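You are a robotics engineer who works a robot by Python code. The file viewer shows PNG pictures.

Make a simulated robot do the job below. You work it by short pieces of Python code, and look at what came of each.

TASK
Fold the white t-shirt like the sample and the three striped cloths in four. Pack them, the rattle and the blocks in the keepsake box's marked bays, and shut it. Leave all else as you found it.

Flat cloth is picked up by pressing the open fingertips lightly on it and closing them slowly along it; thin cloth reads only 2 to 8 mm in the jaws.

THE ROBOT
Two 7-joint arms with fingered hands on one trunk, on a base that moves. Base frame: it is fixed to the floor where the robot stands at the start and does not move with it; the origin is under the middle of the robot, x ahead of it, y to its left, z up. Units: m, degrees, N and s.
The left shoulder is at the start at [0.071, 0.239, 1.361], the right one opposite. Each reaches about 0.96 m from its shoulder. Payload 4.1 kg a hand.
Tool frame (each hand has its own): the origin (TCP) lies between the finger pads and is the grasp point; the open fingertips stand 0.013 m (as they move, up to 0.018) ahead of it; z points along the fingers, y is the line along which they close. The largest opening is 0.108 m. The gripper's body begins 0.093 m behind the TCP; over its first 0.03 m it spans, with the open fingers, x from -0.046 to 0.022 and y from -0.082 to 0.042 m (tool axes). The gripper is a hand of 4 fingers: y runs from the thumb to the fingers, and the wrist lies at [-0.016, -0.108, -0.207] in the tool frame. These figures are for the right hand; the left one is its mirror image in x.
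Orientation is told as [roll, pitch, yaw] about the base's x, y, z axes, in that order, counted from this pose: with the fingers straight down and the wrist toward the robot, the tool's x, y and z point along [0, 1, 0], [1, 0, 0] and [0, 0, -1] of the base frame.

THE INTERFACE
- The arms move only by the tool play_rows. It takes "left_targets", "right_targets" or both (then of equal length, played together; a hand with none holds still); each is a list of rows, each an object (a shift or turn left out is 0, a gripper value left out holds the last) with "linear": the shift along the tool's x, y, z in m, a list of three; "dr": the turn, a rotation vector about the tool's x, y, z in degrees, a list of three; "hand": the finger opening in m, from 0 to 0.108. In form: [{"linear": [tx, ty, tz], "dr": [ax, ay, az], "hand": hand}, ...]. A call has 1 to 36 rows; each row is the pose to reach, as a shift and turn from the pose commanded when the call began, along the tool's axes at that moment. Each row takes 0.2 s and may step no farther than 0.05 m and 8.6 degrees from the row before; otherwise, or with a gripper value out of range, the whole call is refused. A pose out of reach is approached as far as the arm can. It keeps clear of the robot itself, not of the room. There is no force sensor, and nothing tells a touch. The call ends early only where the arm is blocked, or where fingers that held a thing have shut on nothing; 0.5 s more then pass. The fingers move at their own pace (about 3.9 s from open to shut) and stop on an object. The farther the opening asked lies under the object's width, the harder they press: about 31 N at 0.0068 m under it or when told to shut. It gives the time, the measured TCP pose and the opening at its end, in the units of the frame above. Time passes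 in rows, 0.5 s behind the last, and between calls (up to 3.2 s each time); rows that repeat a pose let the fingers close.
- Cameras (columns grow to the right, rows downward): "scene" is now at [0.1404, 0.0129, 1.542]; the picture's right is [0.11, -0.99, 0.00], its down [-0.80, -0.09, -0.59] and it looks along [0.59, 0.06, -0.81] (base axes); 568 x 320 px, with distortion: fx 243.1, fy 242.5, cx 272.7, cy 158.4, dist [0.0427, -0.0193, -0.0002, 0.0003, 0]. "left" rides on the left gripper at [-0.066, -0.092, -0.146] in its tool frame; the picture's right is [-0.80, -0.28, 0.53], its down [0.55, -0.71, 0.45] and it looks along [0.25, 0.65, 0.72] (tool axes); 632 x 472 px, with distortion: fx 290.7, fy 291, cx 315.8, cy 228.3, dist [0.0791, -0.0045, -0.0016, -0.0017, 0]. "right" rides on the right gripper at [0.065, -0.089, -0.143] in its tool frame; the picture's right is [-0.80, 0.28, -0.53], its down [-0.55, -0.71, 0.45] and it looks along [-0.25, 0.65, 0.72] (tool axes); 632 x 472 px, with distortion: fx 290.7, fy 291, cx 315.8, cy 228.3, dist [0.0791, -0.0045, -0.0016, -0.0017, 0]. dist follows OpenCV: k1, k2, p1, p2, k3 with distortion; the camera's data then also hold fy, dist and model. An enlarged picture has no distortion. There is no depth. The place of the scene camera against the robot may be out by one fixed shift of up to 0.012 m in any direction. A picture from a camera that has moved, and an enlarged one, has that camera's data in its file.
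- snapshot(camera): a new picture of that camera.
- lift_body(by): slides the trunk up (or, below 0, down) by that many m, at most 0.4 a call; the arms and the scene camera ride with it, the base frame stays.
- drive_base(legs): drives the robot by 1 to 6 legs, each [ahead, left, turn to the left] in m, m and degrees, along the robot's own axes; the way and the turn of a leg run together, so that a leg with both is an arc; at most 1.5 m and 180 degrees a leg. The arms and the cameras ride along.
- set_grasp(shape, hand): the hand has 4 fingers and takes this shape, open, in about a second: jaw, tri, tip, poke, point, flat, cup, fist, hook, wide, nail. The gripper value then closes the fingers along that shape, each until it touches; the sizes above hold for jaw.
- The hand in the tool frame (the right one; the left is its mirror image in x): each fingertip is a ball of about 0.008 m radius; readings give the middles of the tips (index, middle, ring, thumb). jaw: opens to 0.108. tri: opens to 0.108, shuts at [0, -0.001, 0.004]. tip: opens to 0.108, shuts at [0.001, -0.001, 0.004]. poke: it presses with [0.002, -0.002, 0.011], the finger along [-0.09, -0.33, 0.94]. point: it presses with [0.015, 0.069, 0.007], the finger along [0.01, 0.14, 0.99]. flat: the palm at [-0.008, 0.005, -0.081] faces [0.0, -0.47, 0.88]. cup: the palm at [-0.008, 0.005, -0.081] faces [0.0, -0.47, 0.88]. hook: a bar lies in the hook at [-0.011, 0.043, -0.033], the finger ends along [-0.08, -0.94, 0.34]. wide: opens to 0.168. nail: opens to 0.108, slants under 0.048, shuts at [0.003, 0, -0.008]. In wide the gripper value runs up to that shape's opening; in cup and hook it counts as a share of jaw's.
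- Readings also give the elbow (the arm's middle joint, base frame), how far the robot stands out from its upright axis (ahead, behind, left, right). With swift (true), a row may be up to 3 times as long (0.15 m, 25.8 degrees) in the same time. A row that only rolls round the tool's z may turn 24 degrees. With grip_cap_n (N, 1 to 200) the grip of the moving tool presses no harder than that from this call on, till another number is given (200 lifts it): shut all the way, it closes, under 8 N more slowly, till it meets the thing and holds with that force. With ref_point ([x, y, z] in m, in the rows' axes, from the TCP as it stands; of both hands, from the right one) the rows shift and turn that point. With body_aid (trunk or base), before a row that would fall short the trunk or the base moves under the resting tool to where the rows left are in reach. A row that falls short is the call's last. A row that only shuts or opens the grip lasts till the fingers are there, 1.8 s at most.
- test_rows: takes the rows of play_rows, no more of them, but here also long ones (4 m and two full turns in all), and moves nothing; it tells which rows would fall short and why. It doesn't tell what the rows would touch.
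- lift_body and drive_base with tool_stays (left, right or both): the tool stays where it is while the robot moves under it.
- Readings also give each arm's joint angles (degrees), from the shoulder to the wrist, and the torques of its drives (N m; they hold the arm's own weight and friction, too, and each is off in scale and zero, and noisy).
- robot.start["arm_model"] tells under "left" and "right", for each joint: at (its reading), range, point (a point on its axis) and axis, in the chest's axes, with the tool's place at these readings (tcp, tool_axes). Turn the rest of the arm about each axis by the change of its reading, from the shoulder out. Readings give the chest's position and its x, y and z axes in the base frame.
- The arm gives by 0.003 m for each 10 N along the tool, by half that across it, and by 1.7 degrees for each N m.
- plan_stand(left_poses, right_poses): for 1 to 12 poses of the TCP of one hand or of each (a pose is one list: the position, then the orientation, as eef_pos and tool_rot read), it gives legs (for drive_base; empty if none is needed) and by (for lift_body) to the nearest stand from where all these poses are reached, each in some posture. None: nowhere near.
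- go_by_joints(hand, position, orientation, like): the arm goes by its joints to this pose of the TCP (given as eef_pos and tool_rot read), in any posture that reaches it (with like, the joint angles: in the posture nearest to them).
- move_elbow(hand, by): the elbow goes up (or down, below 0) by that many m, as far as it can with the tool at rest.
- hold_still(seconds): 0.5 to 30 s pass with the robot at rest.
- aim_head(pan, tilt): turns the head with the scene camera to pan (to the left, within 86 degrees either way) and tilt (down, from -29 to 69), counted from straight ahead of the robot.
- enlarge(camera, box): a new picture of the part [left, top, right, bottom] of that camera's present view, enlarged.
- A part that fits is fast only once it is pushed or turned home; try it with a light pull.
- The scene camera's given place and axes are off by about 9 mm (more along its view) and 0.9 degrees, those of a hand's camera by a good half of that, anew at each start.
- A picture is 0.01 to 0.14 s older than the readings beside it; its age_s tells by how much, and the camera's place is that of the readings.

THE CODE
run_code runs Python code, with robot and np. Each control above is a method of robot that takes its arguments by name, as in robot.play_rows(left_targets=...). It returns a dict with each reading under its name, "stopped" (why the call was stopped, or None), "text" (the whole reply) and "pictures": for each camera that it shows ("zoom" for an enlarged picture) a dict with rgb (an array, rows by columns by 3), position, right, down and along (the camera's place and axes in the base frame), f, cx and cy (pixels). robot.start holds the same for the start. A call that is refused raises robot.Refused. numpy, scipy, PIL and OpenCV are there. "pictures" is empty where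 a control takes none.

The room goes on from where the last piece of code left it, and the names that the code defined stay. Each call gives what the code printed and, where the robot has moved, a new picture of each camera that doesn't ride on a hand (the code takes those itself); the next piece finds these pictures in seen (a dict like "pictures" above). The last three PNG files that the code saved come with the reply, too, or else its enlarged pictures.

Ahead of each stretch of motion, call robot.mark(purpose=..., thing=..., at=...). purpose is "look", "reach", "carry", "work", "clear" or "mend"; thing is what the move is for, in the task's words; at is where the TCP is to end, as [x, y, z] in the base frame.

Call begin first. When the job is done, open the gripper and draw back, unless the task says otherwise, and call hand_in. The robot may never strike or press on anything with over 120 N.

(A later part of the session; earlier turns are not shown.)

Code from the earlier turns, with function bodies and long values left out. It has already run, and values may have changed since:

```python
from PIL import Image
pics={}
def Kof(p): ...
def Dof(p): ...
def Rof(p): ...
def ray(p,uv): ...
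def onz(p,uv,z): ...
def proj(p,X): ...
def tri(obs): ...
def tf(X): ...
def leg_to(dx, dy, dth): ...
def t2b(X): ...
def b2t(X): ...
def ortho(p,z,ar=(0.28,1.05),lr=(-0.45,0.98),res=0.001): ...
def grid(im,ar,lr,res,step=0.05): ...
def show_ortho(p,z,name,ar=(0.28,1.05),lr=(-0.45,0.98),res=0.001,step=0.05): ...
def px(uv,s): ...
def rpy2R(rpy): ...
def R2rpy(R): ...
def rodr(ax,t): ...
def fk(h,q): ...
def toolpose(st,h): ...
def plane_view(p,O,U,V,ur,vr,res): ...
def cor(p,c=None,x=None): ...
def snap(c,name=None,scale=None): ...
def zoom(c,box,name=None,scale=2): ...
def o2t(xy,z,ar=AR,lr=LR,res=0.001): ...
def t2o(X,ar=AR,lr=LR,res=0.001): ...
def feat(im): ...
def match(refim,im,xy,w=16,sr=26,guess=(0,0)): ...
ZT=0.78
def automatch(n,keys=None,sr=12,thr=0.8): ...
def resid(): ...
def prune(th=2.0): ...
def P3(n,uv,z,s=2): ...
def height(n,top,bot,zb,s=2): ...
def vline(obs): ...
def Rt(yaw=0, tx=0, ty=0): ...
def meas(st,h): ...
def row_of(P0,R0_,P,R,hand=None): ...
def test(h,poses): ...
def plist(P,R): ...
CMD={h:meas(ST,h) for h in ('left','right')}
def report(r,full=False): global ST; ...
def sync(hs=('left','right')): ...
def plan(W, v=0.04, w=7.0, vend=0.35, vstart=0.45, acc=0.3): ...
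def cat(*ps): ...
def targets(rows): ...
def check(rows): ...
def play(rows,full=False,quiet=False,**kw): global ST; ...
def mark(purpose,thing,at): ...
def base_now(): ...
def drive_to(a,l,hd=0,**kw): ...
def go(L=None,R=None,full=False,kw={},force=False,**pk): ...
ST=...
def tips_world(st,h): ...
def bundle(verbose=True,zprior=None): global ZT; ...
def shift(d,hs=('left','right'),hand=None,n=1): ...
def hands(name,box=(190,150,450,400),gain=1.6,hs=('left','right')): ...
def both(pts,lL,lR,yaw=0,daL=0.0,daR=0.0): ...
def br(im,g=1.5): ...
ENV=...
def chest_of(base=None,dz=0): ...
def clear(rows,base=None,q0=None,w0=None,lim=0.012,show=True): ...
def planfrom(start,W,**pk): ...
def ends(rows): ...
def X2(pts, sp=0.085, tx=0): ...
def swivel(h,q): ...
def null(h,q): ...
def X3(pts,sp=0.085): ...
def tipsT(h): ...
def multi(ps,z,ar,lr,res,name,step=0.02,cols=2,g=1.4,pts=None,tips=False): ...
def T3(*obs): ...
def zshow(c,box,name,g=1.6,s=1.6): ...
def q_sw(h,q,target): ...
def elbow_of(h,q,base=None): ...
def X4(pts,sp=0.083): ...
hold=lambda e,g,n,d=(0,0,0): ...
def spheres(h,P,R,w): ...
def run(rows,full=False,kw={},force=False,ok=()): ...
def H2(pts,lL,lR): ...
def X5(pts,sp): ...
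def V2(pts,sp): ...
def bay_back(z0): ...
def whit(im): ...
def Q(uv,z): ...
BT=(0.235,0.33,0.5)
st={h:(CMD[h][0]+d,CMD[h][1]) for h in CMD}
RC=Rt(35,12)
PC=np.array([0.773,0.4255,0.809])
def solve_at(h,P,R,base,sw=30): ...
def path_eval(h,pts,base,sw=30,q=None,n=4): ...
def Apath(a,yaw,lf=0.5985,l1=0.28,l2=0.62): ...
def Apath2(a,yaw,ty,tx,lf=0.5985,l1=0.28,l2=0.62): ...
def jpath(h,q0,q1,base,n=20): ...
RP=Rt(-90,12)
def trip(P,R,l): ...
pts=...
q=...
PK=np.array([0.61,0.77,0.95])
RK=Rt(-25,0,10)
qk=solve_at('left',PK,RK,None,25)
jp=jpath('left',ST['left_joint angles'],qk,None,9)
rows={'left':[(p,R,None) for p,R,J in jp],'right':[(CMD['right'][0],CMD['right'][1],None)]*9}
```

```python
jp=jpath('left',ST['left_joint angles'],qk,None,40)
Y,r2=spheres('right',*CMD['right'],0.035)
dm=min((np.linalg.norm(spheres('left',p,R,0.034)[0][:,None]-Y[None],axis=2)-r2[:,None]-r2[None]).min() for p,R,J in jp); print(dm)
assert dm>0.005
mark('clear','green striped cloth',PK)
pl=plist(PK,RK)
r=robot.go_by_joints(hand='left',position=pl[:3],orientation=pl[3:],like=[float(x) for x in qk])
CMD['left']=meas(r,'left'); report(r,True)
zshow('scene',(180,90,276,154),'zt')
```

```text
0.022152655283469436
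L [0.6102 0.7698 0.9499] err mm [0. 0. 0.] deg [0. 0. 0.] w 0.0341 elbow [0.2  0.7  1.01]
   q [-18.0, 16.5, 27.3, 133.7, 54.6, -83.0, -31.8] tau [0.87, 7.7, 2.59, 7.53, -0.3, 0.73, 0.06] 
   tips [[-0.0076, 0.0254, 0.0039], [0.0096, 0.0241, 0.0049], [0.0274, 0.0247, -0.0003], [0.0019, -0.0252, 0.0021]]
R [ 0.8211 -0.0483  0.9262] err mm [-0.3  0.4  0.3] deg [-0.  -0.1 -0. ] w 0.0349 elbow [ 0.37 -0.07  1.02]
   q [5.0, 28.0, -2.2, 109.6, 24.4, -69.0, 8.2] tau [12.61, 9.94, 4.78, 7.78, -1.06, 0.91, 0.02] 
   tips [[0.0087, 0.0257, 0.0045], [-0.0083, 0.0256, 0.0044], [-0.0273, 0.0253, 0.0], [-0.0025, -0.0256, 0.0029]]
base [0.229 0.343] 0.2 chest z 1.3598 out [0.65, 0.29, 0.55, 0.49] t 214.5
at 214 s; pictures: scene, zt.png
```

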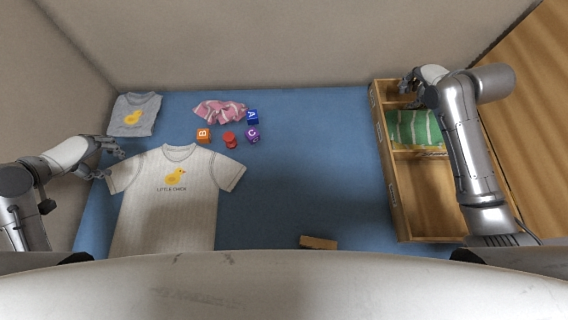

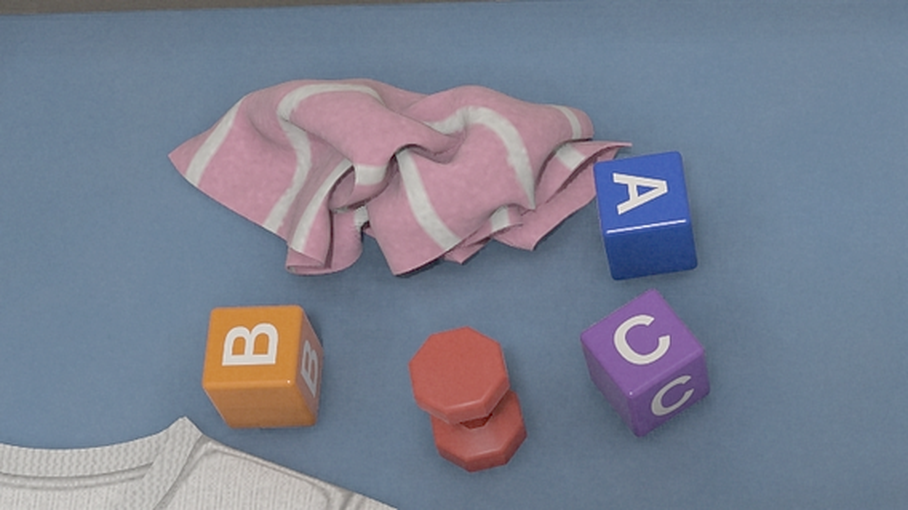

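```python
def sq(uvs):
    C=np.array([Q(u,0.818) for u in uvs]); an=[np.degrees(np.arctan2(*(C[(i+1)%4]-C[i])[[1,0]])) for i in range(4)]
    return np.round(C.mean(0),4),np.round([(x+45)%90-45 for x in an],1),np.round([np.linalg.norm(C[(i+1)%4]-C[i]) for i in range(4)],4)
print('C',sq(((580,334),(654,288),(704,345),(629,394))))
print('A',sq(((594,160),(681,149),(691,220),(602,234))))
print('B',sq(((210,307),(303,305),(294,385),(201,388))))
print('rattle',Q((459,368),0.834),Q((479,428),0.789))
print('pink corner',Q((632,143),0.782),Q((632,143),0.80),Q((596,165),0.782),Q((596,165),0.80))
pics['pk0']=pics['zt']
```

```text
C (array([0.7752, 0.4265, 0.818 ]), array([35.6, 37.6, 36.5, 36.7]), array([0.038 , 0.0361, 0.0385, 0.0367]))
A (array([0.851 , 0.4286, 0.818 ]), array([7.4, 7.9, 9.2, 7.5]), array([0.0389, 0.038 , 0.0392, 0.0392]))
B (array([0.7758, 0.5929, 0.818 ]), array([0.1, 0.3, 1. , 1.4]), array([0.0402, 0.0391, 0.0394, 0.0397]))
rattle [0.7542 0.4998 0.834 ] [0.7498 0.4994 0.789 ]
pink corner [0.9025 0.4387 0.782 ] [0.8894 0.4363 0.8   ] [0.8905 0.4551 0.782 ] [0.8777 0.4523 0.8   ]
at 214 s; pictures: none, as the robot has not moved
```

```python
PC=np.array([0.7745,0.426,0.808]); RC=Rt(36,12)
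mark('reach','block C',PC)
rows=plan({'right':[((0.80,0.17,0.925),Rt(20,8),0.053),(PC+[0.002,-0.045,0.078],RC,None),(PC+[0,-0.003,0.04],RC,None),(PC,RC,None)]},v=0.042,vend=0.25)
run(rows,ok=('C','A'))
zshow('right',(190,150,450,400),'zr')
```

```text
close {('right', 'A'): (-0.008, 14, 10), ('right', 'C'): (-0.008, 13, 3)}
L [0.6103 0.7706 0.9494] err mm [ 0.1  0.8 -0.5] deg [-0.1 -0.1  0. ] w 0.0341 elbow [0.2  0.7  1.01]
R [0.775  0.426  0.8065] err mm [ 0.5 -0.  -1.5] deg [ 0.2 -0.3  0.2] w 0.0512 elbow [0.49 0.07 1.02]
base [0.229 0.343] 0.2 chest z 1.3595 out [0.62, 0.29, 0.55, 0.35] t 218.5
at 219 s; pictures: scene, zr.png
```

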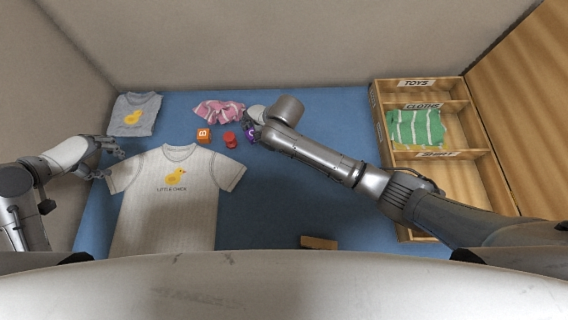

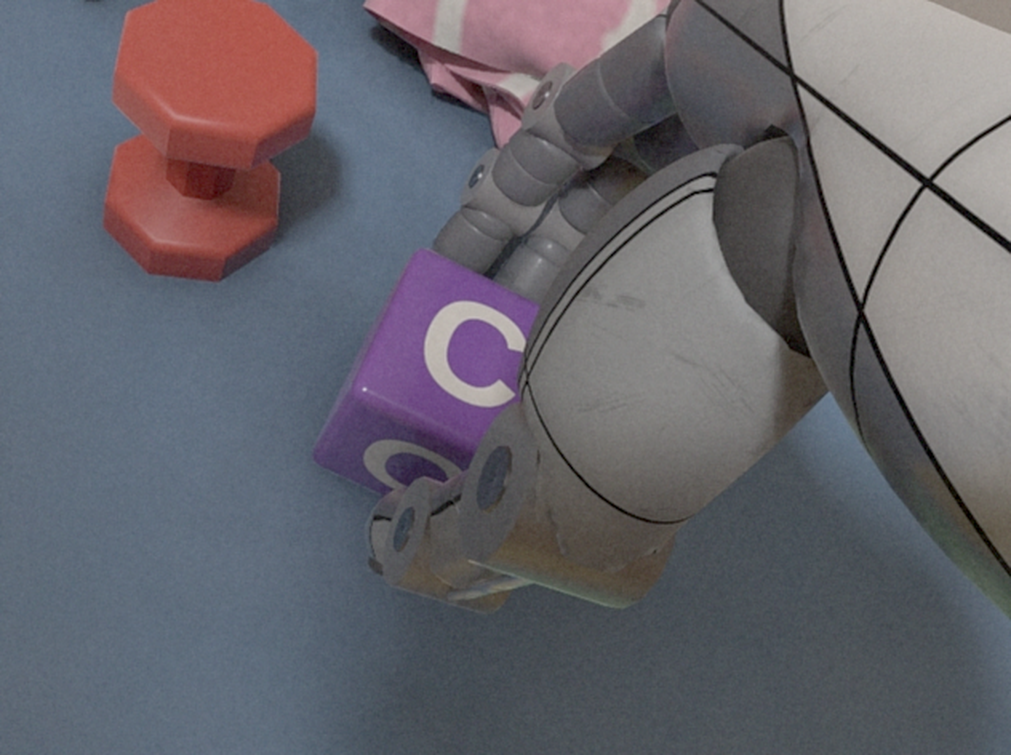

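```python
R_=('right',)
r=play(shift((0,0,0),R_,hand=0.032,n=1)); print(r['right_fingertips'])
assert 0.033<r['right_grip_width']<0.043
del ENV['C']
RP=Rt(-90,12); S1=np.array([0.918,-0.219,0.8155])
mark('carry','block C',S1)
rows=plan({'right':[(PC+[0,-0.003,0.055],RC,None),((0.82,0.25,0.915),Rt(-2,12),None),((0.895,-0.05,0.92),Rt(-62,12),None),(S1+[0,0.008,0.085],RP,None),(S1+[0,0,0.06],RP,None)]},v=0.042,w=7.5)
run(rows,ok=('A',))
zshow('right',(150,130,480,420),'zr')
zshow('scene',(380,60,500,130),'zs')
```

```text
L [0.6103 0.7706 0.9494] err mm [ 0.1  0.8 -0.5] deg [-0.1 -0.1  0. ] w 0.0341 elbow [0.2  0.7  1.01]
R [0.775  0.4258 0.8067] err mm [ 0.5 -0.2 -1.3] deg [ 0.1 -0.3  0.3] w 0.0335 elbow [0.48 0.07 1.02]
base [0.229 0.343] 0.2 chest z 1.3595 out [0.62, 0.29, 0.55, 0.35] t 219.8
[[0.0089, 0.0256, 0.0039], [-0.0106, 0.0253, 0.0036], [-0.0281, 0.021, 0.0003], [-0.0005, -0.0244, 0.0035]]
close {('right', 'A'): (0.01, 0, 10)}
L [0.6104 0.7696 0.9499] err mm [ 0.1 -0.2  0. ] deg [ 0.  -0.1 -0. ] w 0.0341 elbow [0.2  0.7  1.01]
R [ 0.918  -0.2191  0.875 ] err mm [-0.  -0.1 -0.5] deg [-0.   0.1  0.1] w 0.0343 elbow [ 0.53 -0.04  1.08]
base [0.229 0.343] 0.2 chest z 1.36 out [0.73, 0.29, 0.55, 0.63] t 225.5
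at 225 s; pictures: scene, zr.png, zs.png
```

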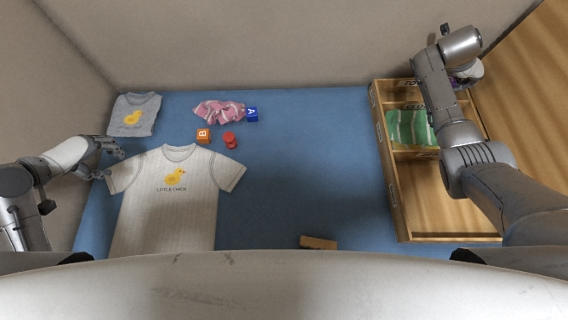

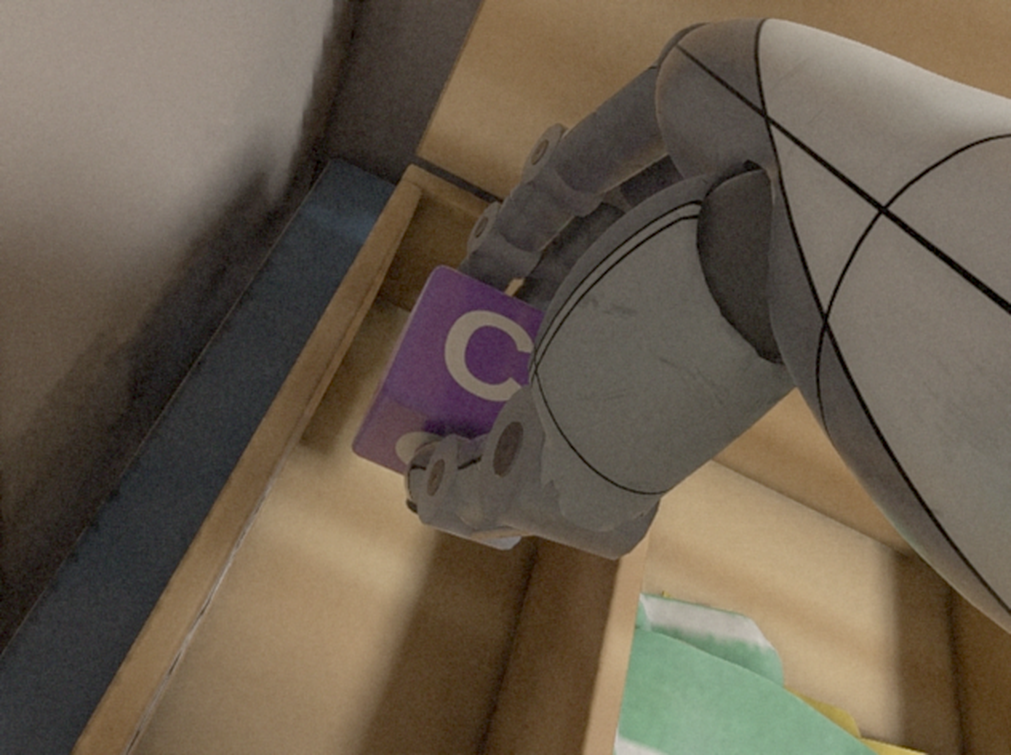

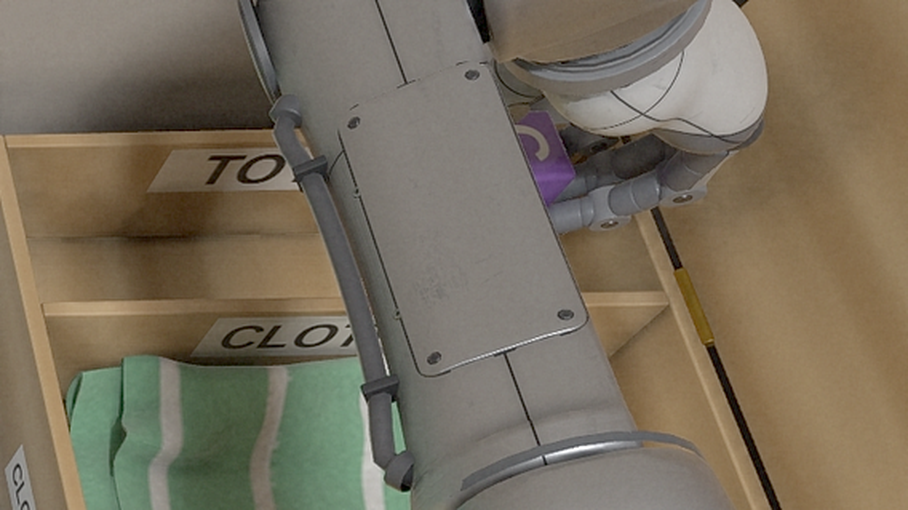

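```python
pr=snap('right','tr')
print('rim far inner corner',P3('zr',(417,183),0.85,1.6),'outer',P3('zr',(412,166),0.85,1.6),'far wall inner pt',P3('zr',(245,530),0.85,1.6),'div1 far side',P3('zr',(617,560),0.85,1.6),P3('zr',(583,750),0.85,1.6))
print('floor corner',P3('zr',(300,445),0.787,1.6))
zt_=0.875-0.0277+0.038
print('cube top corners',P3('zr',(440,264),zt_,1.6),P3('zr',(382,402),zt_,1.6))
rows=plan({'right':[(S1+[0,0,-0.0003],RP,None)]},v=0.025,vend=0.25); clear(rows,lim=0.03,w0=0.046)
```

```text
rim far inner corner [ 0.9563 -0.2931  0.85  ] outer [ 0.9604 -0.299   0.85  ] far wall inner pt [ 0.9528 -0.1715  0.85  ] div1 far side [ 0.8617 -0.2025  0.85  ] [ 0.8611 -0.1572  0.85  ]
floor corner [ 0.9525 -0.2214  0.787 ]
cube top corners [ 0.9393 -0.2387  0.8853] [ 0.938  -0.197   0.8853]
right ik worst [0.    0.008 0.   ] q end [ 31.  24.  -7.  45. -12. -67. 103.] elbow end [ 0.54 -0.02  1.08] l range [-0.04 -0.02]
close: {('right', 'backwall'): (0.021, 0, 20), ('right', 'boxR'): (0.006, 4, 8), ('right', 'boxF'): (0.014, 1, 0), ('right', 'div1'): (0.007, 4, 11), ('right', 'lid1'): (0.015, 0, 8)}
at 225 s; pictures: none, as the robot has not moved
```

```python
S1=np.array([0.9195,-0.22,0.8152]); ENV['div1']=((0.854,0.861),(-0.298,0),(0.78,0.85))
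run(plan({'right':[(S1,RP,None)]},v=0.025,vend=0.25))
mark('clear','block C',S1+[0,0,0.06])
r=play(shift((0,0,0),R_,hand=0.046,n=1))
PA=np.array([0.851,0.4286,0.8075]); RA=Rt(8,12)
mark('reach','block A',PA)
rows=plan({'right':[(S1+[0,0.001,0.052],RP,None),((0.90,-0.12,0.905),Rt(-75,12),0.053),((0.86,0.20,0.905),Rt(-22,12),None),(PA+[0,-0.04,0.07],RA,None),(PA+[0,-0.003,0.038],RA,None),(PA,RA,None)]},v=0.044,w=7.5,vend=0.25)
run(rows,ok=('A','pink'))
zshow('right',(190,150,450,400),'zr')
zshow('scene',(380,60,500,130),'zs')
```

```text
close {('right', 'boxR'): (0.008, 4, 8), ('right', 'div1'): (0.005, 4, 11)}
L [0.6103 0.7696 0.9499] err mm [ 0.  -0.2  0. ] deg [ 0.  -0.1 -0. ] w 0.0341 elbow [0.2  0.7  1.01]
R [ 0.9196 -0.2201  0.8148] err mm [ 0.1 -0.1 -0.4] deg [-0.   0.1  0.1] w 0.0341 elbow [ 0.54 -0.02  1.08]
base [0.229 0.343] 0.2 chest z 1.36 out [0.73, 0.29, 0.55, 0.63] t 227.0
L [0.6104 0.7696 0.9499] err mm [ 0.1 -0.2  0. ] deg [ 0.  -0.1 -0. ] w 0.0341 elbow [0.2  0.7  1.01]
R [ 0.9196 -0.2202  0.815 ] err mm [ 0.1 -0.2 -0.2] deg [-0.   0.1  0.1] w 0.045 elbow [ 0.54 -0.02  1.08]
base [0.229 0.343] 0.2 chest z 1.36 out [0.73, 0.29, 0.55, 0.64] t 228.4
close {('right', 'A'): (0.001, 19, 0), ('right', 'pink'): (0.005, 19, 0)}
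L [0.6103 0.7707 0.9494] err mm [ 0.   0.9 -0.5] deg [-0.1 -0.1  0. ] w 0.0341 elbow [0.2  0.7  1.01]
R [0.8521 0.4278 0.806 ] err mm [ 1.1 -0.8 -1.5] deg [ 0.1 -0.2  0.1] w 0.0513 elbow [0.52 0.11 1.04]
base [0.229 0.343] 0.2 chest z 1.3598 out [0.7, 0.29, 0.55, 0.32] t 233.6
at 234 s; pictures: scene, zr.png, zs.png
```

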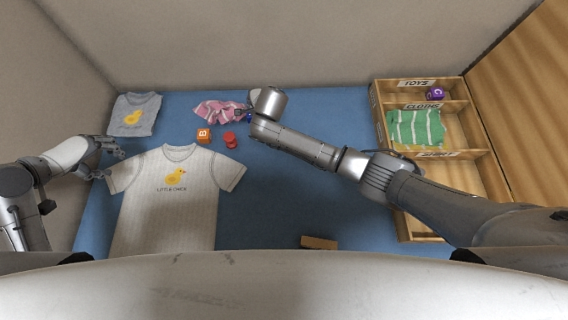

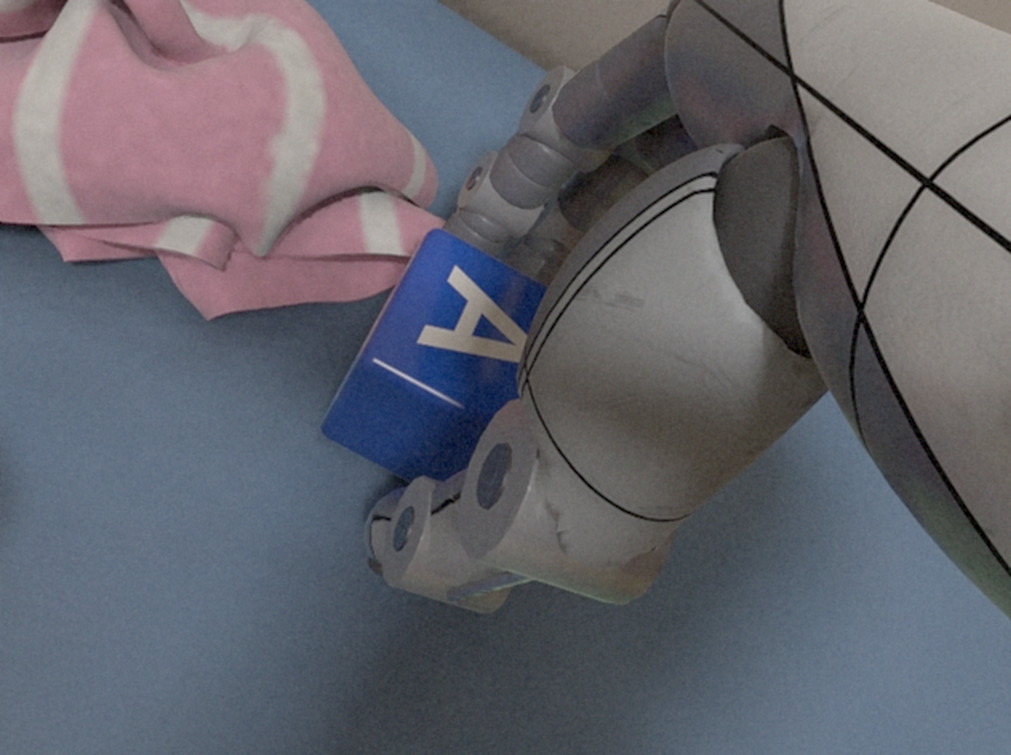

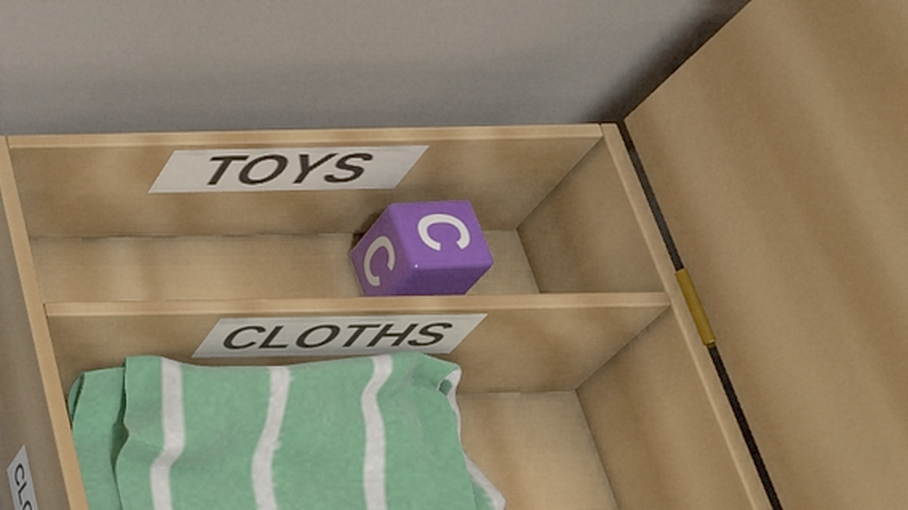

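```python
print('C in bay',np.mean([P3('zs',u,0.825,1.6) for u in ((389,202),(470,199),(495,263),(415,267))],0))
r=play(shift((0,0,0),R_,hand=0.032,n=1)); print(r['right_fingertips'])
assert 0.033<r['right_grip_width']<0.043
del ENV['A']; ENV['C']=((0.90,0.939),(-0.239,-0.201),(0.78,0.826))
S2=np.array([0.9195,-0.155,0.8147])
mark('carry','block A',S2)
rows=plan({'right':[(PA+[0,-0.004,0.05],RA,None),((0.87,0.26,0.905),Rt(-15,12),None),((0.905,-0.02,0.915),Rt(-68,12),None),(S2+[0,0.006,0.078],RP,None),(S2+[0,0,0.045],RP,None),(S2,RP,None)]},v=0.042,w=7.5,vend=0.2)
run(rows,ok=('pink','C'))
mark('clear','block A',S2+[0,0,0.06])
r=play(shift((0,0,0),R_,hand=0.045,n=1))
PB=np.array([0.7752,0.5929,0.8075]); RB=Rt(1,12)
ENV['B']=((0.756,0.796),(0.573,0.613),(0.78,0.818))
mark('reach','block B',PB)
rows=plan({'right':[(S2+[0,0.001,0.052],RP,None),((0.895,-0.05,0.905),Rt(-75,12),0.053),((0.82,0.30,0.915),Rt(-22,12),None),(PB+[0,-0.04,0.085],RB,None),(PB+[0,-0.003,0.04],RB,None),(PB,RB,None)]},v=0.044,w=7.5,vend=0.25)
print(check(rows)); clear(rows,lim=0.03)
```

```text
C in bay [ 0.9211 -0.2202  0.825 ]
L [0.6103 0.7707 0.9494] err mm [ 0.   0.9 -0.5] deg [-0.1 -0.1  0. ] w 0.0341 elbow [0.2  0.7  1.01]
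R [0.852  0.4278 0.806 ] err mm [ 1.  -0.8 -1.5] deg [ 0.1 -0.3  0.1] w 0.032 elbow [0.52 0.11 1.04]
base [0.229 0.343] 0.2 chest z 1.3598 out [0.69, 0.29, 0.55, 0.32] t 234.9
[[0.0096, 0.0248, 0.0046], [-0.0105, 0.0243, 0.0038], [-0.027, 0.0193, 0.0], [-0.0019, -0.0263, 0.003]]
Traceback (most recent call last):
  File "code113", line 3, in <module>
    assert 0.033<r['right_grip_width']<0.043
           ^^^^^^^^^^^^^^^^^^^^^^^^^^^^^^^^^
AssertionError
at 235 s; pictures: scene
```

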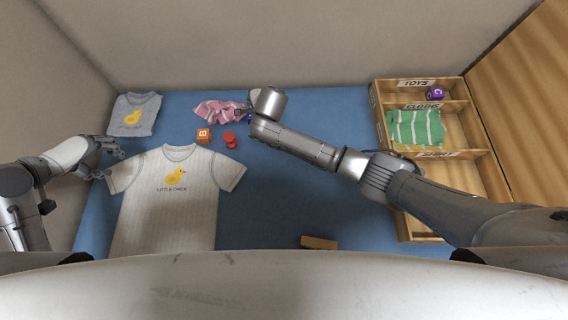

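```python
del ENV['A']; ENV['C']=((0.90,0.939),(-0.239,-0.201),(0.78,0.826))
S2=np.array([0.9195,-0.155,0.8147])
mark('carry','block A',S2)
rows=plan({'right':[(PA+[0,-0.004,0.05],RA,None),((0.87,0.26,0.905),Rt(-15,12),None),((0.905,-0.02,0.915),Rt(-68,12),None),(S2+[0,0.006,0.078],RP,None),(S2+[0,0,0.045],RP,None),(S2,RP,None)]},v=0.042,w=7.5,vend=0.2)
r=run(rows,ok=('pink','C')); print(r['right_fingertips'])
zshow('right',(150,130,480,420),'zr')
```

```text
close {('right', 'div1'): (0.005, 19, 11), ('right', 'C'): (-0.002, 19, 7)}
L [0.6103 0.7697 0.9499] err mm [ 0.1 -0.1  0. ] deg [ 0.  -0.1 -0. ] w 0.0341 elbow [0.2  0.7  1.01]
R [ 0.9193 -0.1547  0.8149] err mm [-0.2  0.3  0.2] deg [-0.3 -0.   0. ] w 0.033 elbow [ 0.53 -0.03  1.07]
base [0.229 0.343] 0.2 chest z 1.3598 out [0.73, 0.29, 0.55, 0.57] t 240.2
[[0.0086, 0.0244, 0.0052], [-0.0096, 0.0236, 0.0053], [-0.0272, 0.017, 0.0005], [-0.0022, -0.0289, 0.0031]]
at 240 s; pictures: scene, zr.png
```

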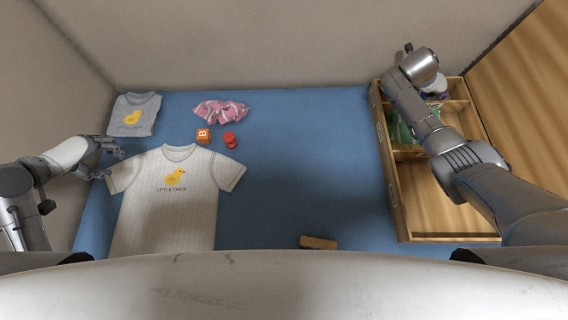

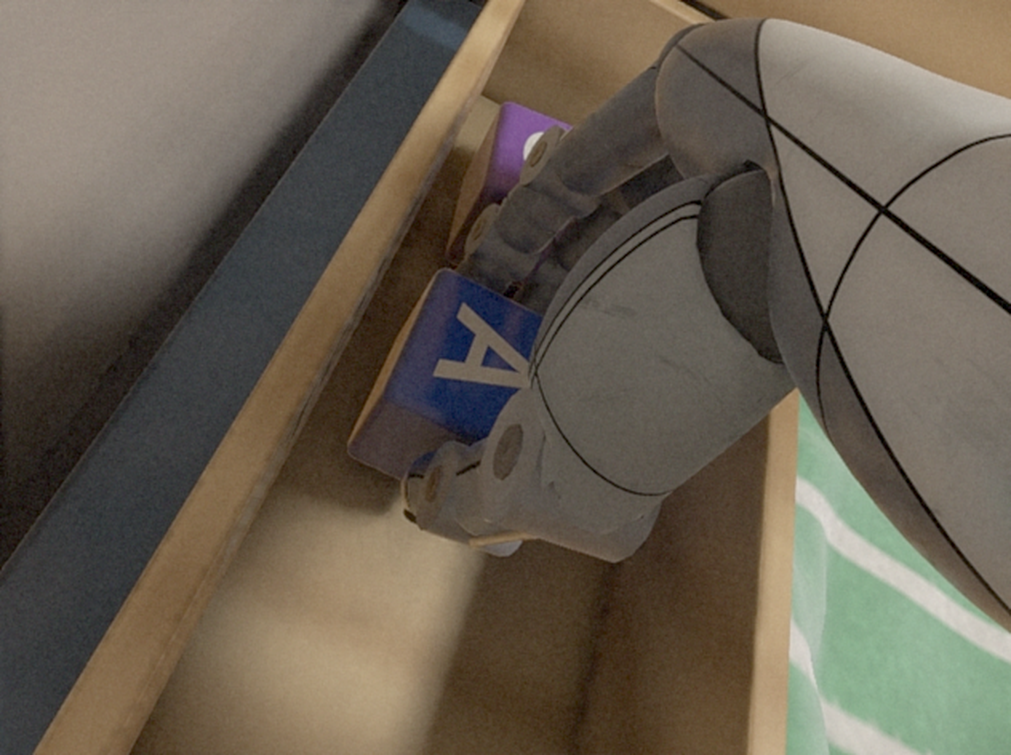

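```python
mark('clear','block A',S2+[0,0,0.06])
r=play(shift((0,0,0),R_,hand=0.046,n=1))
PB=np.array([0.7748,0.5933,0.8078]); RB=Rt(1,12)
ENV['B']=((0.756,0.796),(0.573,0.613),(0.78,0.818))
mark('reach','block B',PB)
rows=plan({'right':[(S2+[0,0.001,0.052],RP,None),((0.895,-0.05,0.905),Rt(-75,12),0.053),((0.82,0.30,0.915),Rt(-22,12),None),(PB+[0,-0.04,0.085],RB,None),(PB+[0,-0.003,0.04],RB,None),(PB,RB,None)]},v=0.044,w=7.5,vend=0.25)
rr=cat(rows,) ; rr['left']=[(CMD['left'][0],CMD['left'][1],None)]*len(rows['right']); clear(rr,lim=0.03)
run(rows,ok=('B','C'))
zshow('right',(190,150,450,400),'zr')
zshow('scene',(380,60,500,130),'zs')
```

```text
L [0.6102 0.7698 0.9498] err mm [ 0.   0.  -0.1] deg [ 0.  -0.1 -0. ] w 0.0341 elbow [0.2  0.7  1.01]
R [ 0.9195 -0.1547  0.8148] err mm [-0.   0.3  0.1] deg [-0.3 -0.   0. ] w 0.0435 elbow [ 0.53 -0.03  1.07]
base [0.229 0.343] 0.2 chest z 1.3598 out [0.73, 0.29, 0.55, 0.57] t 241.5
right ik worst [0.    0.002 2.   ] q end [ 35. -14. -68.  55.  -9. -61.  88.] elbow end [0.5  0.24 1.06] l range [-0.04  0.24]
left ik worst [0.    0.001 0.   ] q end [-18.  17.  27. 133.  55. -83. -32.] elbow end [0.2  0.7  1.01] l range [0.7 0.7]
close: {('right', 'table'): (0.029, 22, 10), ('right', 'backwall'): (0.02, 1, 20), ('right', 'boxF'): (0.013, 0, 0), ('right', 'div1'): (0.011, 0, 11), ('right', 'B'): (0.005, 21, 0), ('right', 'pink'): (0.007, 22, 2), ('right', 'C'): (0.008, 0, 1)}
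close {('right', 'div1'): (0.011, 0, 11), ('right', 'B'): (0.005, 21, 0), ('right', 'pink'): (0.007, 22, 2), ('right', 'C'): (0.008, 0, 1)}
L [0.6101 0.7707 0.9497] err mm [-0.1  0.9 -0.2] deg [-0.1 -0.1  0. ] w 0.0341 elbow [0.2  0.7  1.01]
R [0.7755 0.5932 0.8059] err mm [ 0.7 -0.1 -1.9] deg [0.1 0.1 0.2] w 0.0508 elbow [0.57 0.22 1.1 ]
base [0.229 0.343] 0.2 chest z 1.3595 out [0.62, 0.29, 0.55, 0.31] t 247.3
at 247 s; pictures: scene, zr.png, zs.png
```

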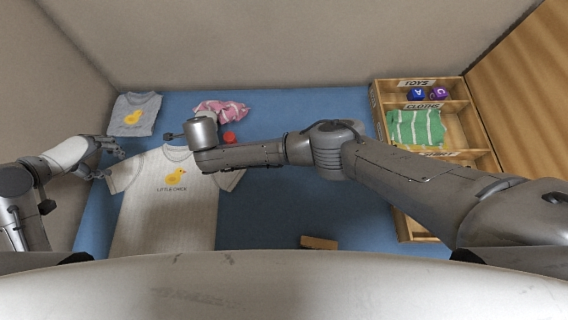

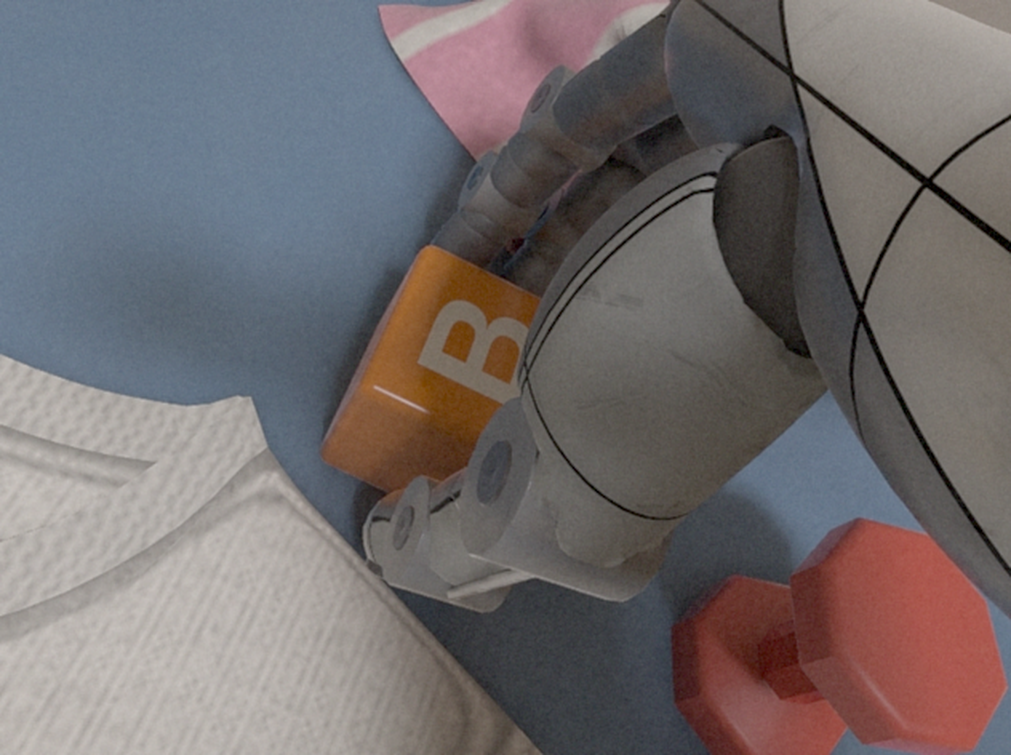

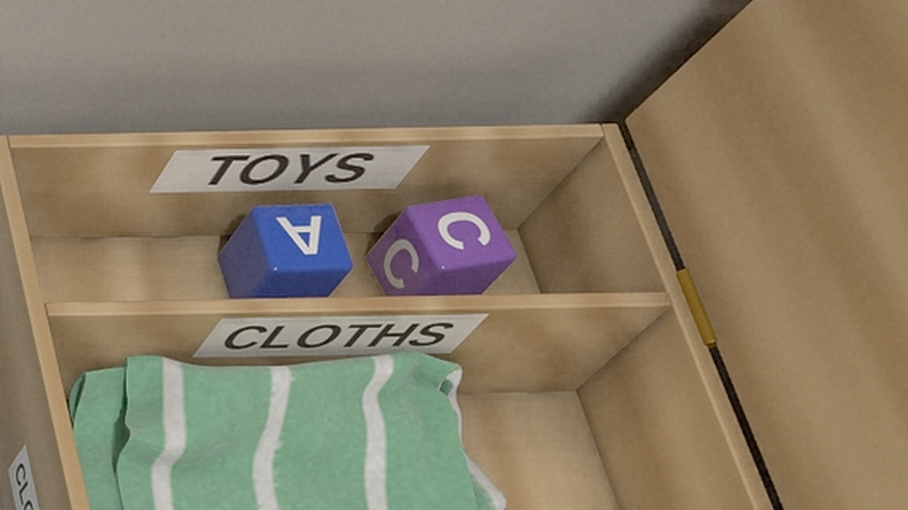

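```python
print('A in bay',np.mean([P3('zs',u,0.825,1.6) for u in ((256,207),(333,205),(353,268),(274,269))],0))
zz=zoom('right',(340,280,480,420),'rat',None)
r=play(shift((0,0,0),R_,hand=0.032,n=1)); T=np.array(r['right_fingertips']); print(T); assert T[0,1]-T[3,1]-0.016>0.033
del ENV['B']; ENV['A']=((0.90,0.939),(-0.172,-0.134),(0.78,0.826)); ENV['C']=((0.90,0.942),(-0.252,-0.209),(0.78,0.826))
S3=np.array([0.9195,-0.094,0.8152])
mark('carry','block B',S3)
rows=plan({'right':[(PB+[0,-0.004,0.065],RB,None),((0.82,0.35,0.915),Rt(-18,12),None),((0.90,0.05,0.915),Rt(-68,12),None),(S3+[0,0.022,0.078],RP,None),(S3+[0,0.016,0.045],RP,None),(S3+[0,0.014,0.008],RP,None),(S3,RP,None)]},v=0.042,w=7.5,vend=0.15)
r=run(rows,ok=('pink','A')); print(r['right_fingertips'])
zshow('right',(150,130,480,420),'zr')
Image.fromarray(br(zz['rgb'],1.5)).resize((1011,755),Image.LANCZOS).save('rat.png')
```

```text
A in bay [ 0.9202 -0.1535  0.825 ]
L [0.6101 0.7707 0.9497] err mm [-0.1  0.9 -0.2] deg [-0.1 -0.1  0. ] w 0.0341 elbow [0.2  0.7  1.01]
R [0.7755 0.5932 0.8058] err mm [ 0.7 -0.1 -2. ] deg [0.1 0.1 0.2] w 0.0328 elbow [0.57 0.22 1.1 ]
base [0.229 0.343] 0.2 chest z 1.3595 out [0.61, 0.29, 0.55, 0.31] t 248.6
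[[ 0.0094  0.0262  0.0031]
 [-0.01    0.0259  0.0046]
 [-0.0288  0.0207 -0.0005]
 [-0.0016 -0.0246  0.0027]]
close {('right', 'div1'): (0.005, 22, 11), ('right', 'A'): (-0.006, 22, 7)}
L [0.6102 0.7698 0.9501] err mm [0.  0.  0.2] deg [ 0.  -0.1 -0. ] w 0.0341 elbow [0.2  0.7  1.01]
R [ 0.9197 -0.0944  0.8147] err mm [ 0.2 -0.4 -0.5] deg [-0.2 -0.1 -0. ] w 0.0345 elbow [ 0.55 -0.08  1.12]
base [0.229 0.343] 0.2 chest z 1.3598 out [0.73, 0.29, 0.55, 0.51] t 254.4
[[0.0099, 0.0253, 0.0044], [-0.0089, 0.0261, 0.0044], [-0.028, 0.0187, 0.0001], [-0.0016, -0.0246, 0.0027]]
at 254 s; pictures: scene, zr.png, rat.png
```

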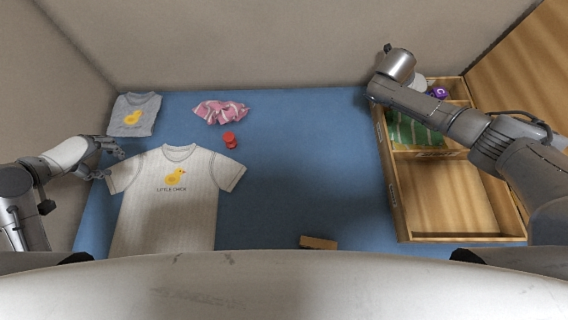

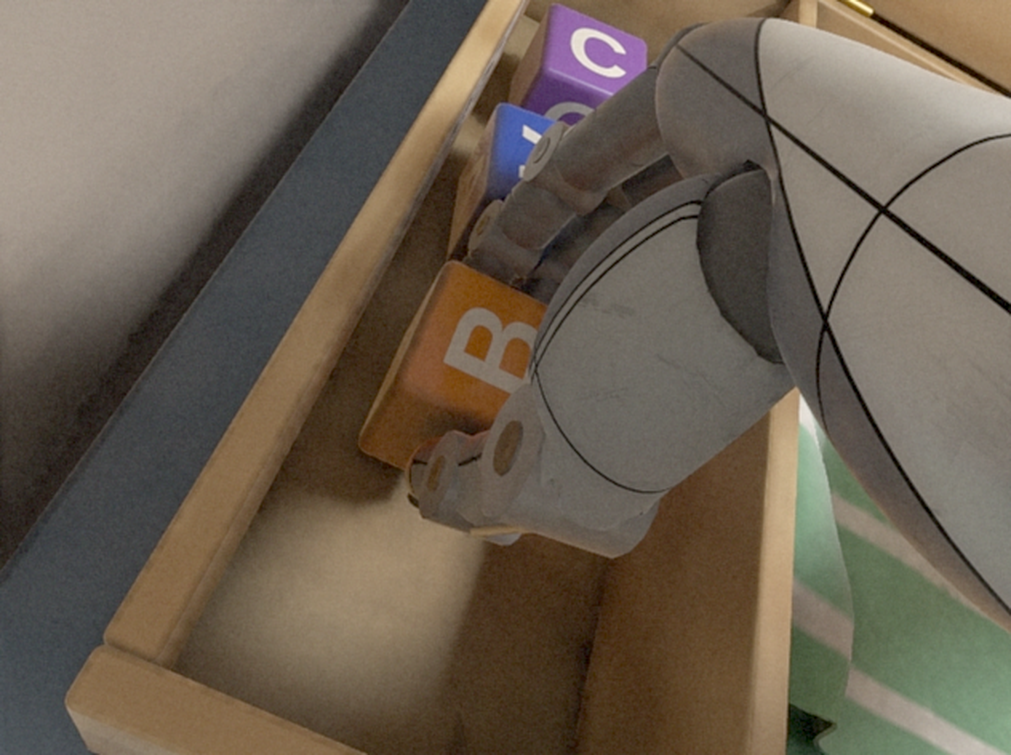

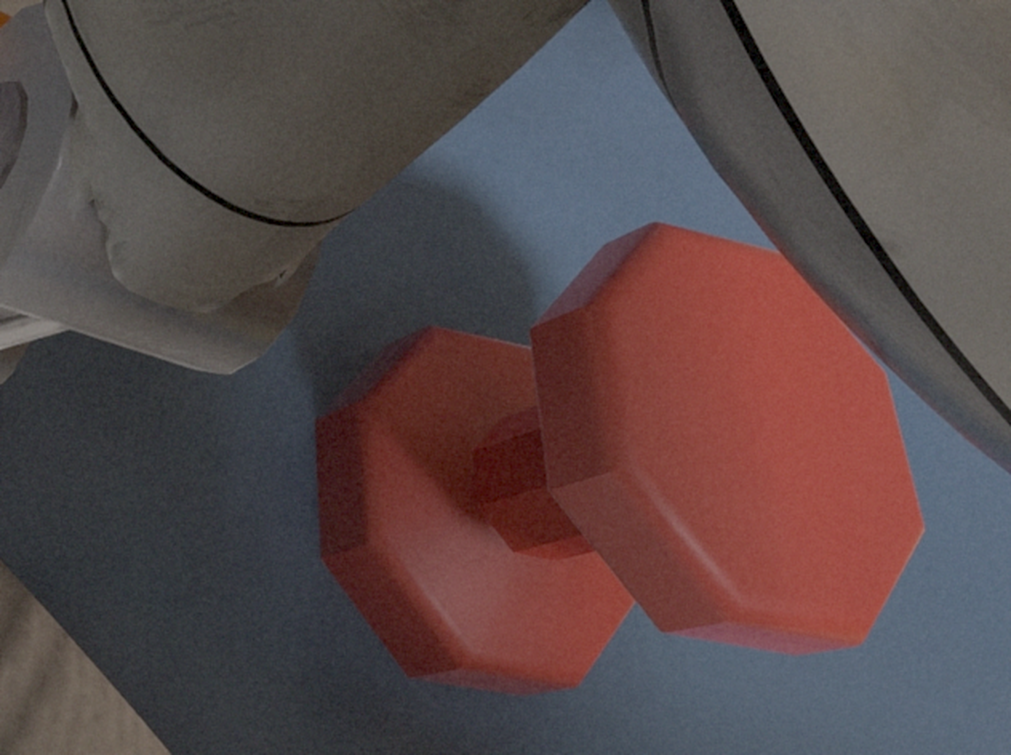

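```python
for top,bot in (((587,304),(316,418)),((609,472),(322,556)),((724,621),(410,677))):
    print(height('rat',top,bot,ZT,1.6))
for top,bot in (((531,328),(316,418)),((549,489),(322,556)),((665,632),(410,677))):
    print(height('rat',top,bot,ZT,1.6)[1])
O=np.array([P3('rat',u,0.833,1.6) for u in ((655,222),(587,304),(609,472),(724,621),(862,644),(924,526),(886,373),(779,252))]); c=O.mean(0); print(c,np.linalg.norm(O-c,axis=1),np.degrees(np.arctan2((O-c)[:,1],(O-c)[:,0])))
print('left wall inner',P3('zr',(172,672),0.85,1.6),P3('zr',(360,750),0.85,1.6),'div',P3('zr',(753,700),0.85,1.6),'B left face',P3('zr',(385,400),0.826,1.6))
```

```text
(array([0.7577, 0.5208, 0.7789]), array([0.7575, 0.5206, 0.8335]))
(array([0.742 , 0.517 , 0.7789]), array([0.7418, 0.5168, 0.8332]))
(array([0.7334, 0.5031, 0.7789]), array([0.7333, 0.5031, 0.8328]))
[0.7575 0.5206 0.8241]
[0.7419 0.5169 0.8238]
[0.7333 0.5031 0.8244]
[0.7544 0.4995 0.833 ] [0.021  0.0209 0.0212 0.0215 0.0211 0.0211 0.0214 0.0209] [  37.2993   80.4078  126.1021  169.8991 -144.5644  -96.7526  -54.3216
   -9.964 ]
left wall inner [ 0.9516 -0.0079  0.85  ] [ 0.9229 -0.008   0.85  ] div [ 0.8598 -0.0373  0.85  ] B left face [ 0.9394 -0.0723  0.826 ]
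at 254 s; pictures: none, as the robot has not moved
```

```python
mark('clear','block B',S3+[0,0,0.06])
r=play(shift((0,0.001,0),R_,hand=0.045,n=1))
PR=np.array([0.7538,0.4997,0.8328]); RR=Rt(13.5,0)
mark('reach','rattle',PR)
rows=plan({'right':[(S3+[0,0.002,0.052],RP,None),((0.89,0.0,0.905),Rt(-72,10),0.055),((0.81,0.28,0.915),Rt(-15,4),None),(PR+[0,-0.035,0.06],RR,None),(PR+[0,-0.002,0.03],RR,None),(PR,RR,None)]},v=0.044,w=7.5,vend=0.25)
run(rows,ok=('rattle','A'))
zshow('right',(190,150,450,400),'zr')
zshow('scene',(380,60,500,130),'zs')
```

```text
L [0.6102 0.7698 0.9501] err mm [0.  0.  0.2] deg [ 0.  -0.1 -0. ] w 0.0341 elbow [0.2  0.7  1.01]
R [ 0.9198 -0.0933  0.8144] err mm [ 0.3 -0.3 -0.8] deg [-0.2 -0.1 -0. ] w 0.0375 elbow [ 0.55 -0.08  1.12]
base [0.229 0.343] 0.2 chest z 1.3598 out [0.73, 0.29, 0.55, 0.51] t 255.1
close {('right', 'rattle'): (0.002, 19, 0), ('right', 'A'): (0.007, 0, 1)}
L [0.6101 0.7707 0.9497] err mm [-0.1  0.9 -0.2] deg [-0.1 -0.1  0. ] w 0.0341 elbow [0.2  0.7  1.01]
R [0.7547 0.4994 0.8309] err mm [ 0.9 -0.3 -1.9] deg [ 0.1 -0.3 -0. ] w 0.0541 elbow [0.6  0.13 1.11]
base [0.229 0.343] 0.2 chest z 1.3598 out [0.6, 0.29, 0.55, 0.31] t 260.3
at 260 s; pictures: scene, zr.png, zs.png
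```

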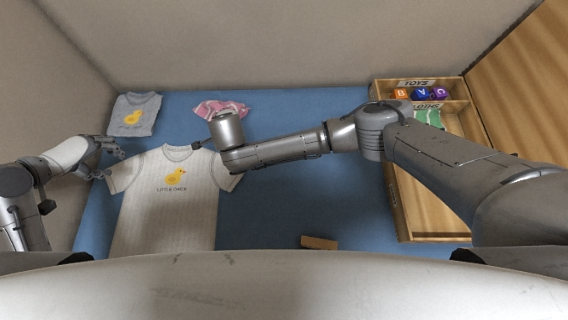

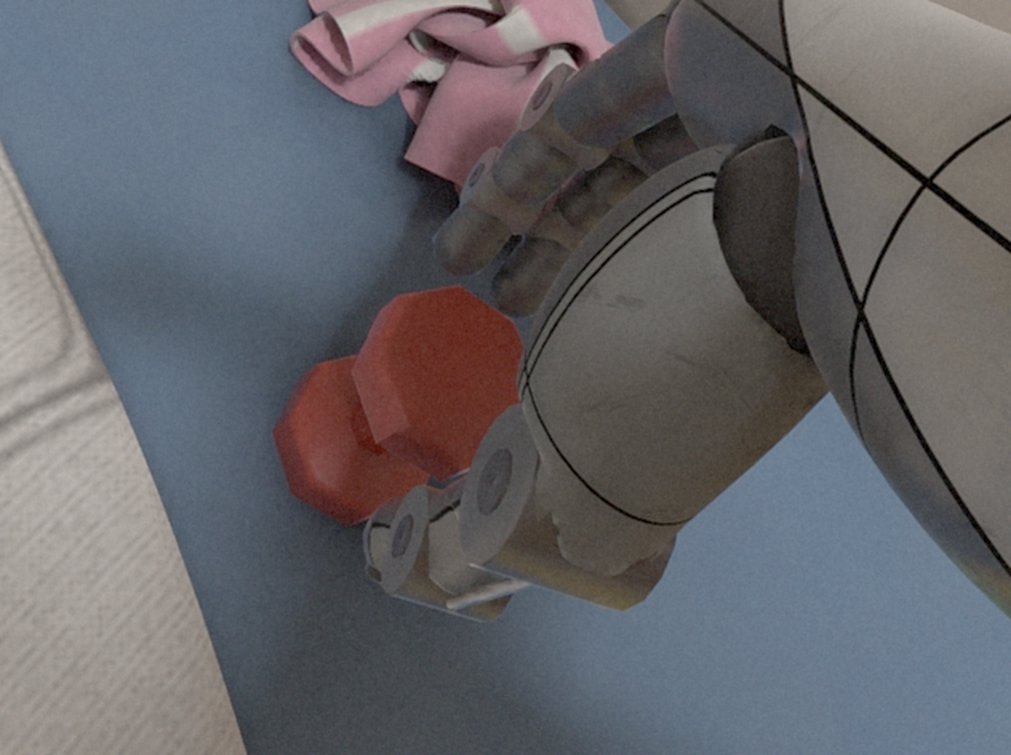

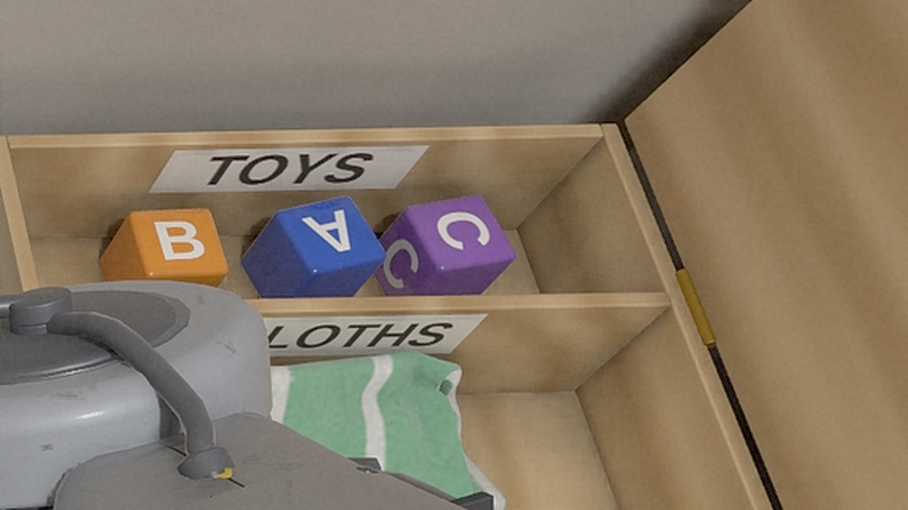

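```python
print('B in bay',[np.round(P3('zs',u,0.825,1.6),3) for u in ((129,210),(210,208),(229,274),(146,277))])
r=play(shift((0,0,0),R_,hand=0.033,n=1)); T=np.array(r['right_fingertips']); print(T); assert T[0,1]-T[3,1]-0.016>0.031
del ENV['rattle']; ENV['A']=((0.90,0.942),(-0.19,-0.145),(0.78,0.826)); ENV['B']=((0.899,0.939),(-0.113,-0.073),(0.78,0.826))
S4=np.array([0.897,-0.048,0.8395]); R4=Rt(-52,0)
mark('carry','rattle',S4)
rows=plan({'right':[(PR+[0,-0.004,0.045],RR,None),((0.81,0.30,0.925),Rt(-10,0),None),((0.885,0.03,0.94),Rt(-45,0),None),(S4+[0,0.004,0.085],R4,None),(S4+[0,0,0.06],R4,None)]},v=0.04,w=7.5,vend=0.3)
r=run(rows); print(r['right_fingertips'])
zshow('right',(120,130,450,440),'zr')
```

```text
B in bay [array([ 0.939, -0.074,  0.825]), array([ 0.939, -0.113,  0.825]), array([ 0.899, -0.113,  0.825]), array([ 0.898, -0.074,  0.825])]
L [0.6101 0.7707 0.9497] err mm [-0.1  0.9 -0.2] deg [-0.1 -0.1  0. ] w 0.0341 elbow [0.2  0.7  1.01]
R [0.7547 0.4994 0.8309] err mm [ 0.9 -0.3 -1.9] deg [ 0.1 -0.3 -0. ] w 0.0342 elbow [0.6  0.13 1.11]
base [0.229 0.343] 0.2 chest z 1.3598 out [0.59, 0.29, 0.55, 0.31] t 261.6
[[ 0.0085  0.0259  0.0045]
 [-0.0102  0.0255  0.0043]
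 [-0.0279  0.0217 -0.0003]
 [-0.0012 -0.0235  0.002 ]]
close {}
L [0.6101 0.7696 0.9502] err mm [-0.1 -0.2  0.3] deg [ 0.  -0.1 -0. ] w 0.0341 elbow [0.2  0.7  1.01]
R [ 0.897  -0.0481  0.8989] err mm [-0.  -0.1 -0.6] deg [-0.1 -0.   0.3] w 0.0331 elbow [ 0.54 -0.15  1.19]
base [0.229 0.343] 0.2 chest z 1.3604 out [0.71, 0.29, 0.55, 0.58] t 266.6
[[0.0094, 0.0249, 0.005], [-0.009, 0.0248, 0.0033], [-0.0273, 0.0195, 0.0003], [-0.0021, -0.026, 0.004]]
at 267 s; pictures: scene, zr.png
```

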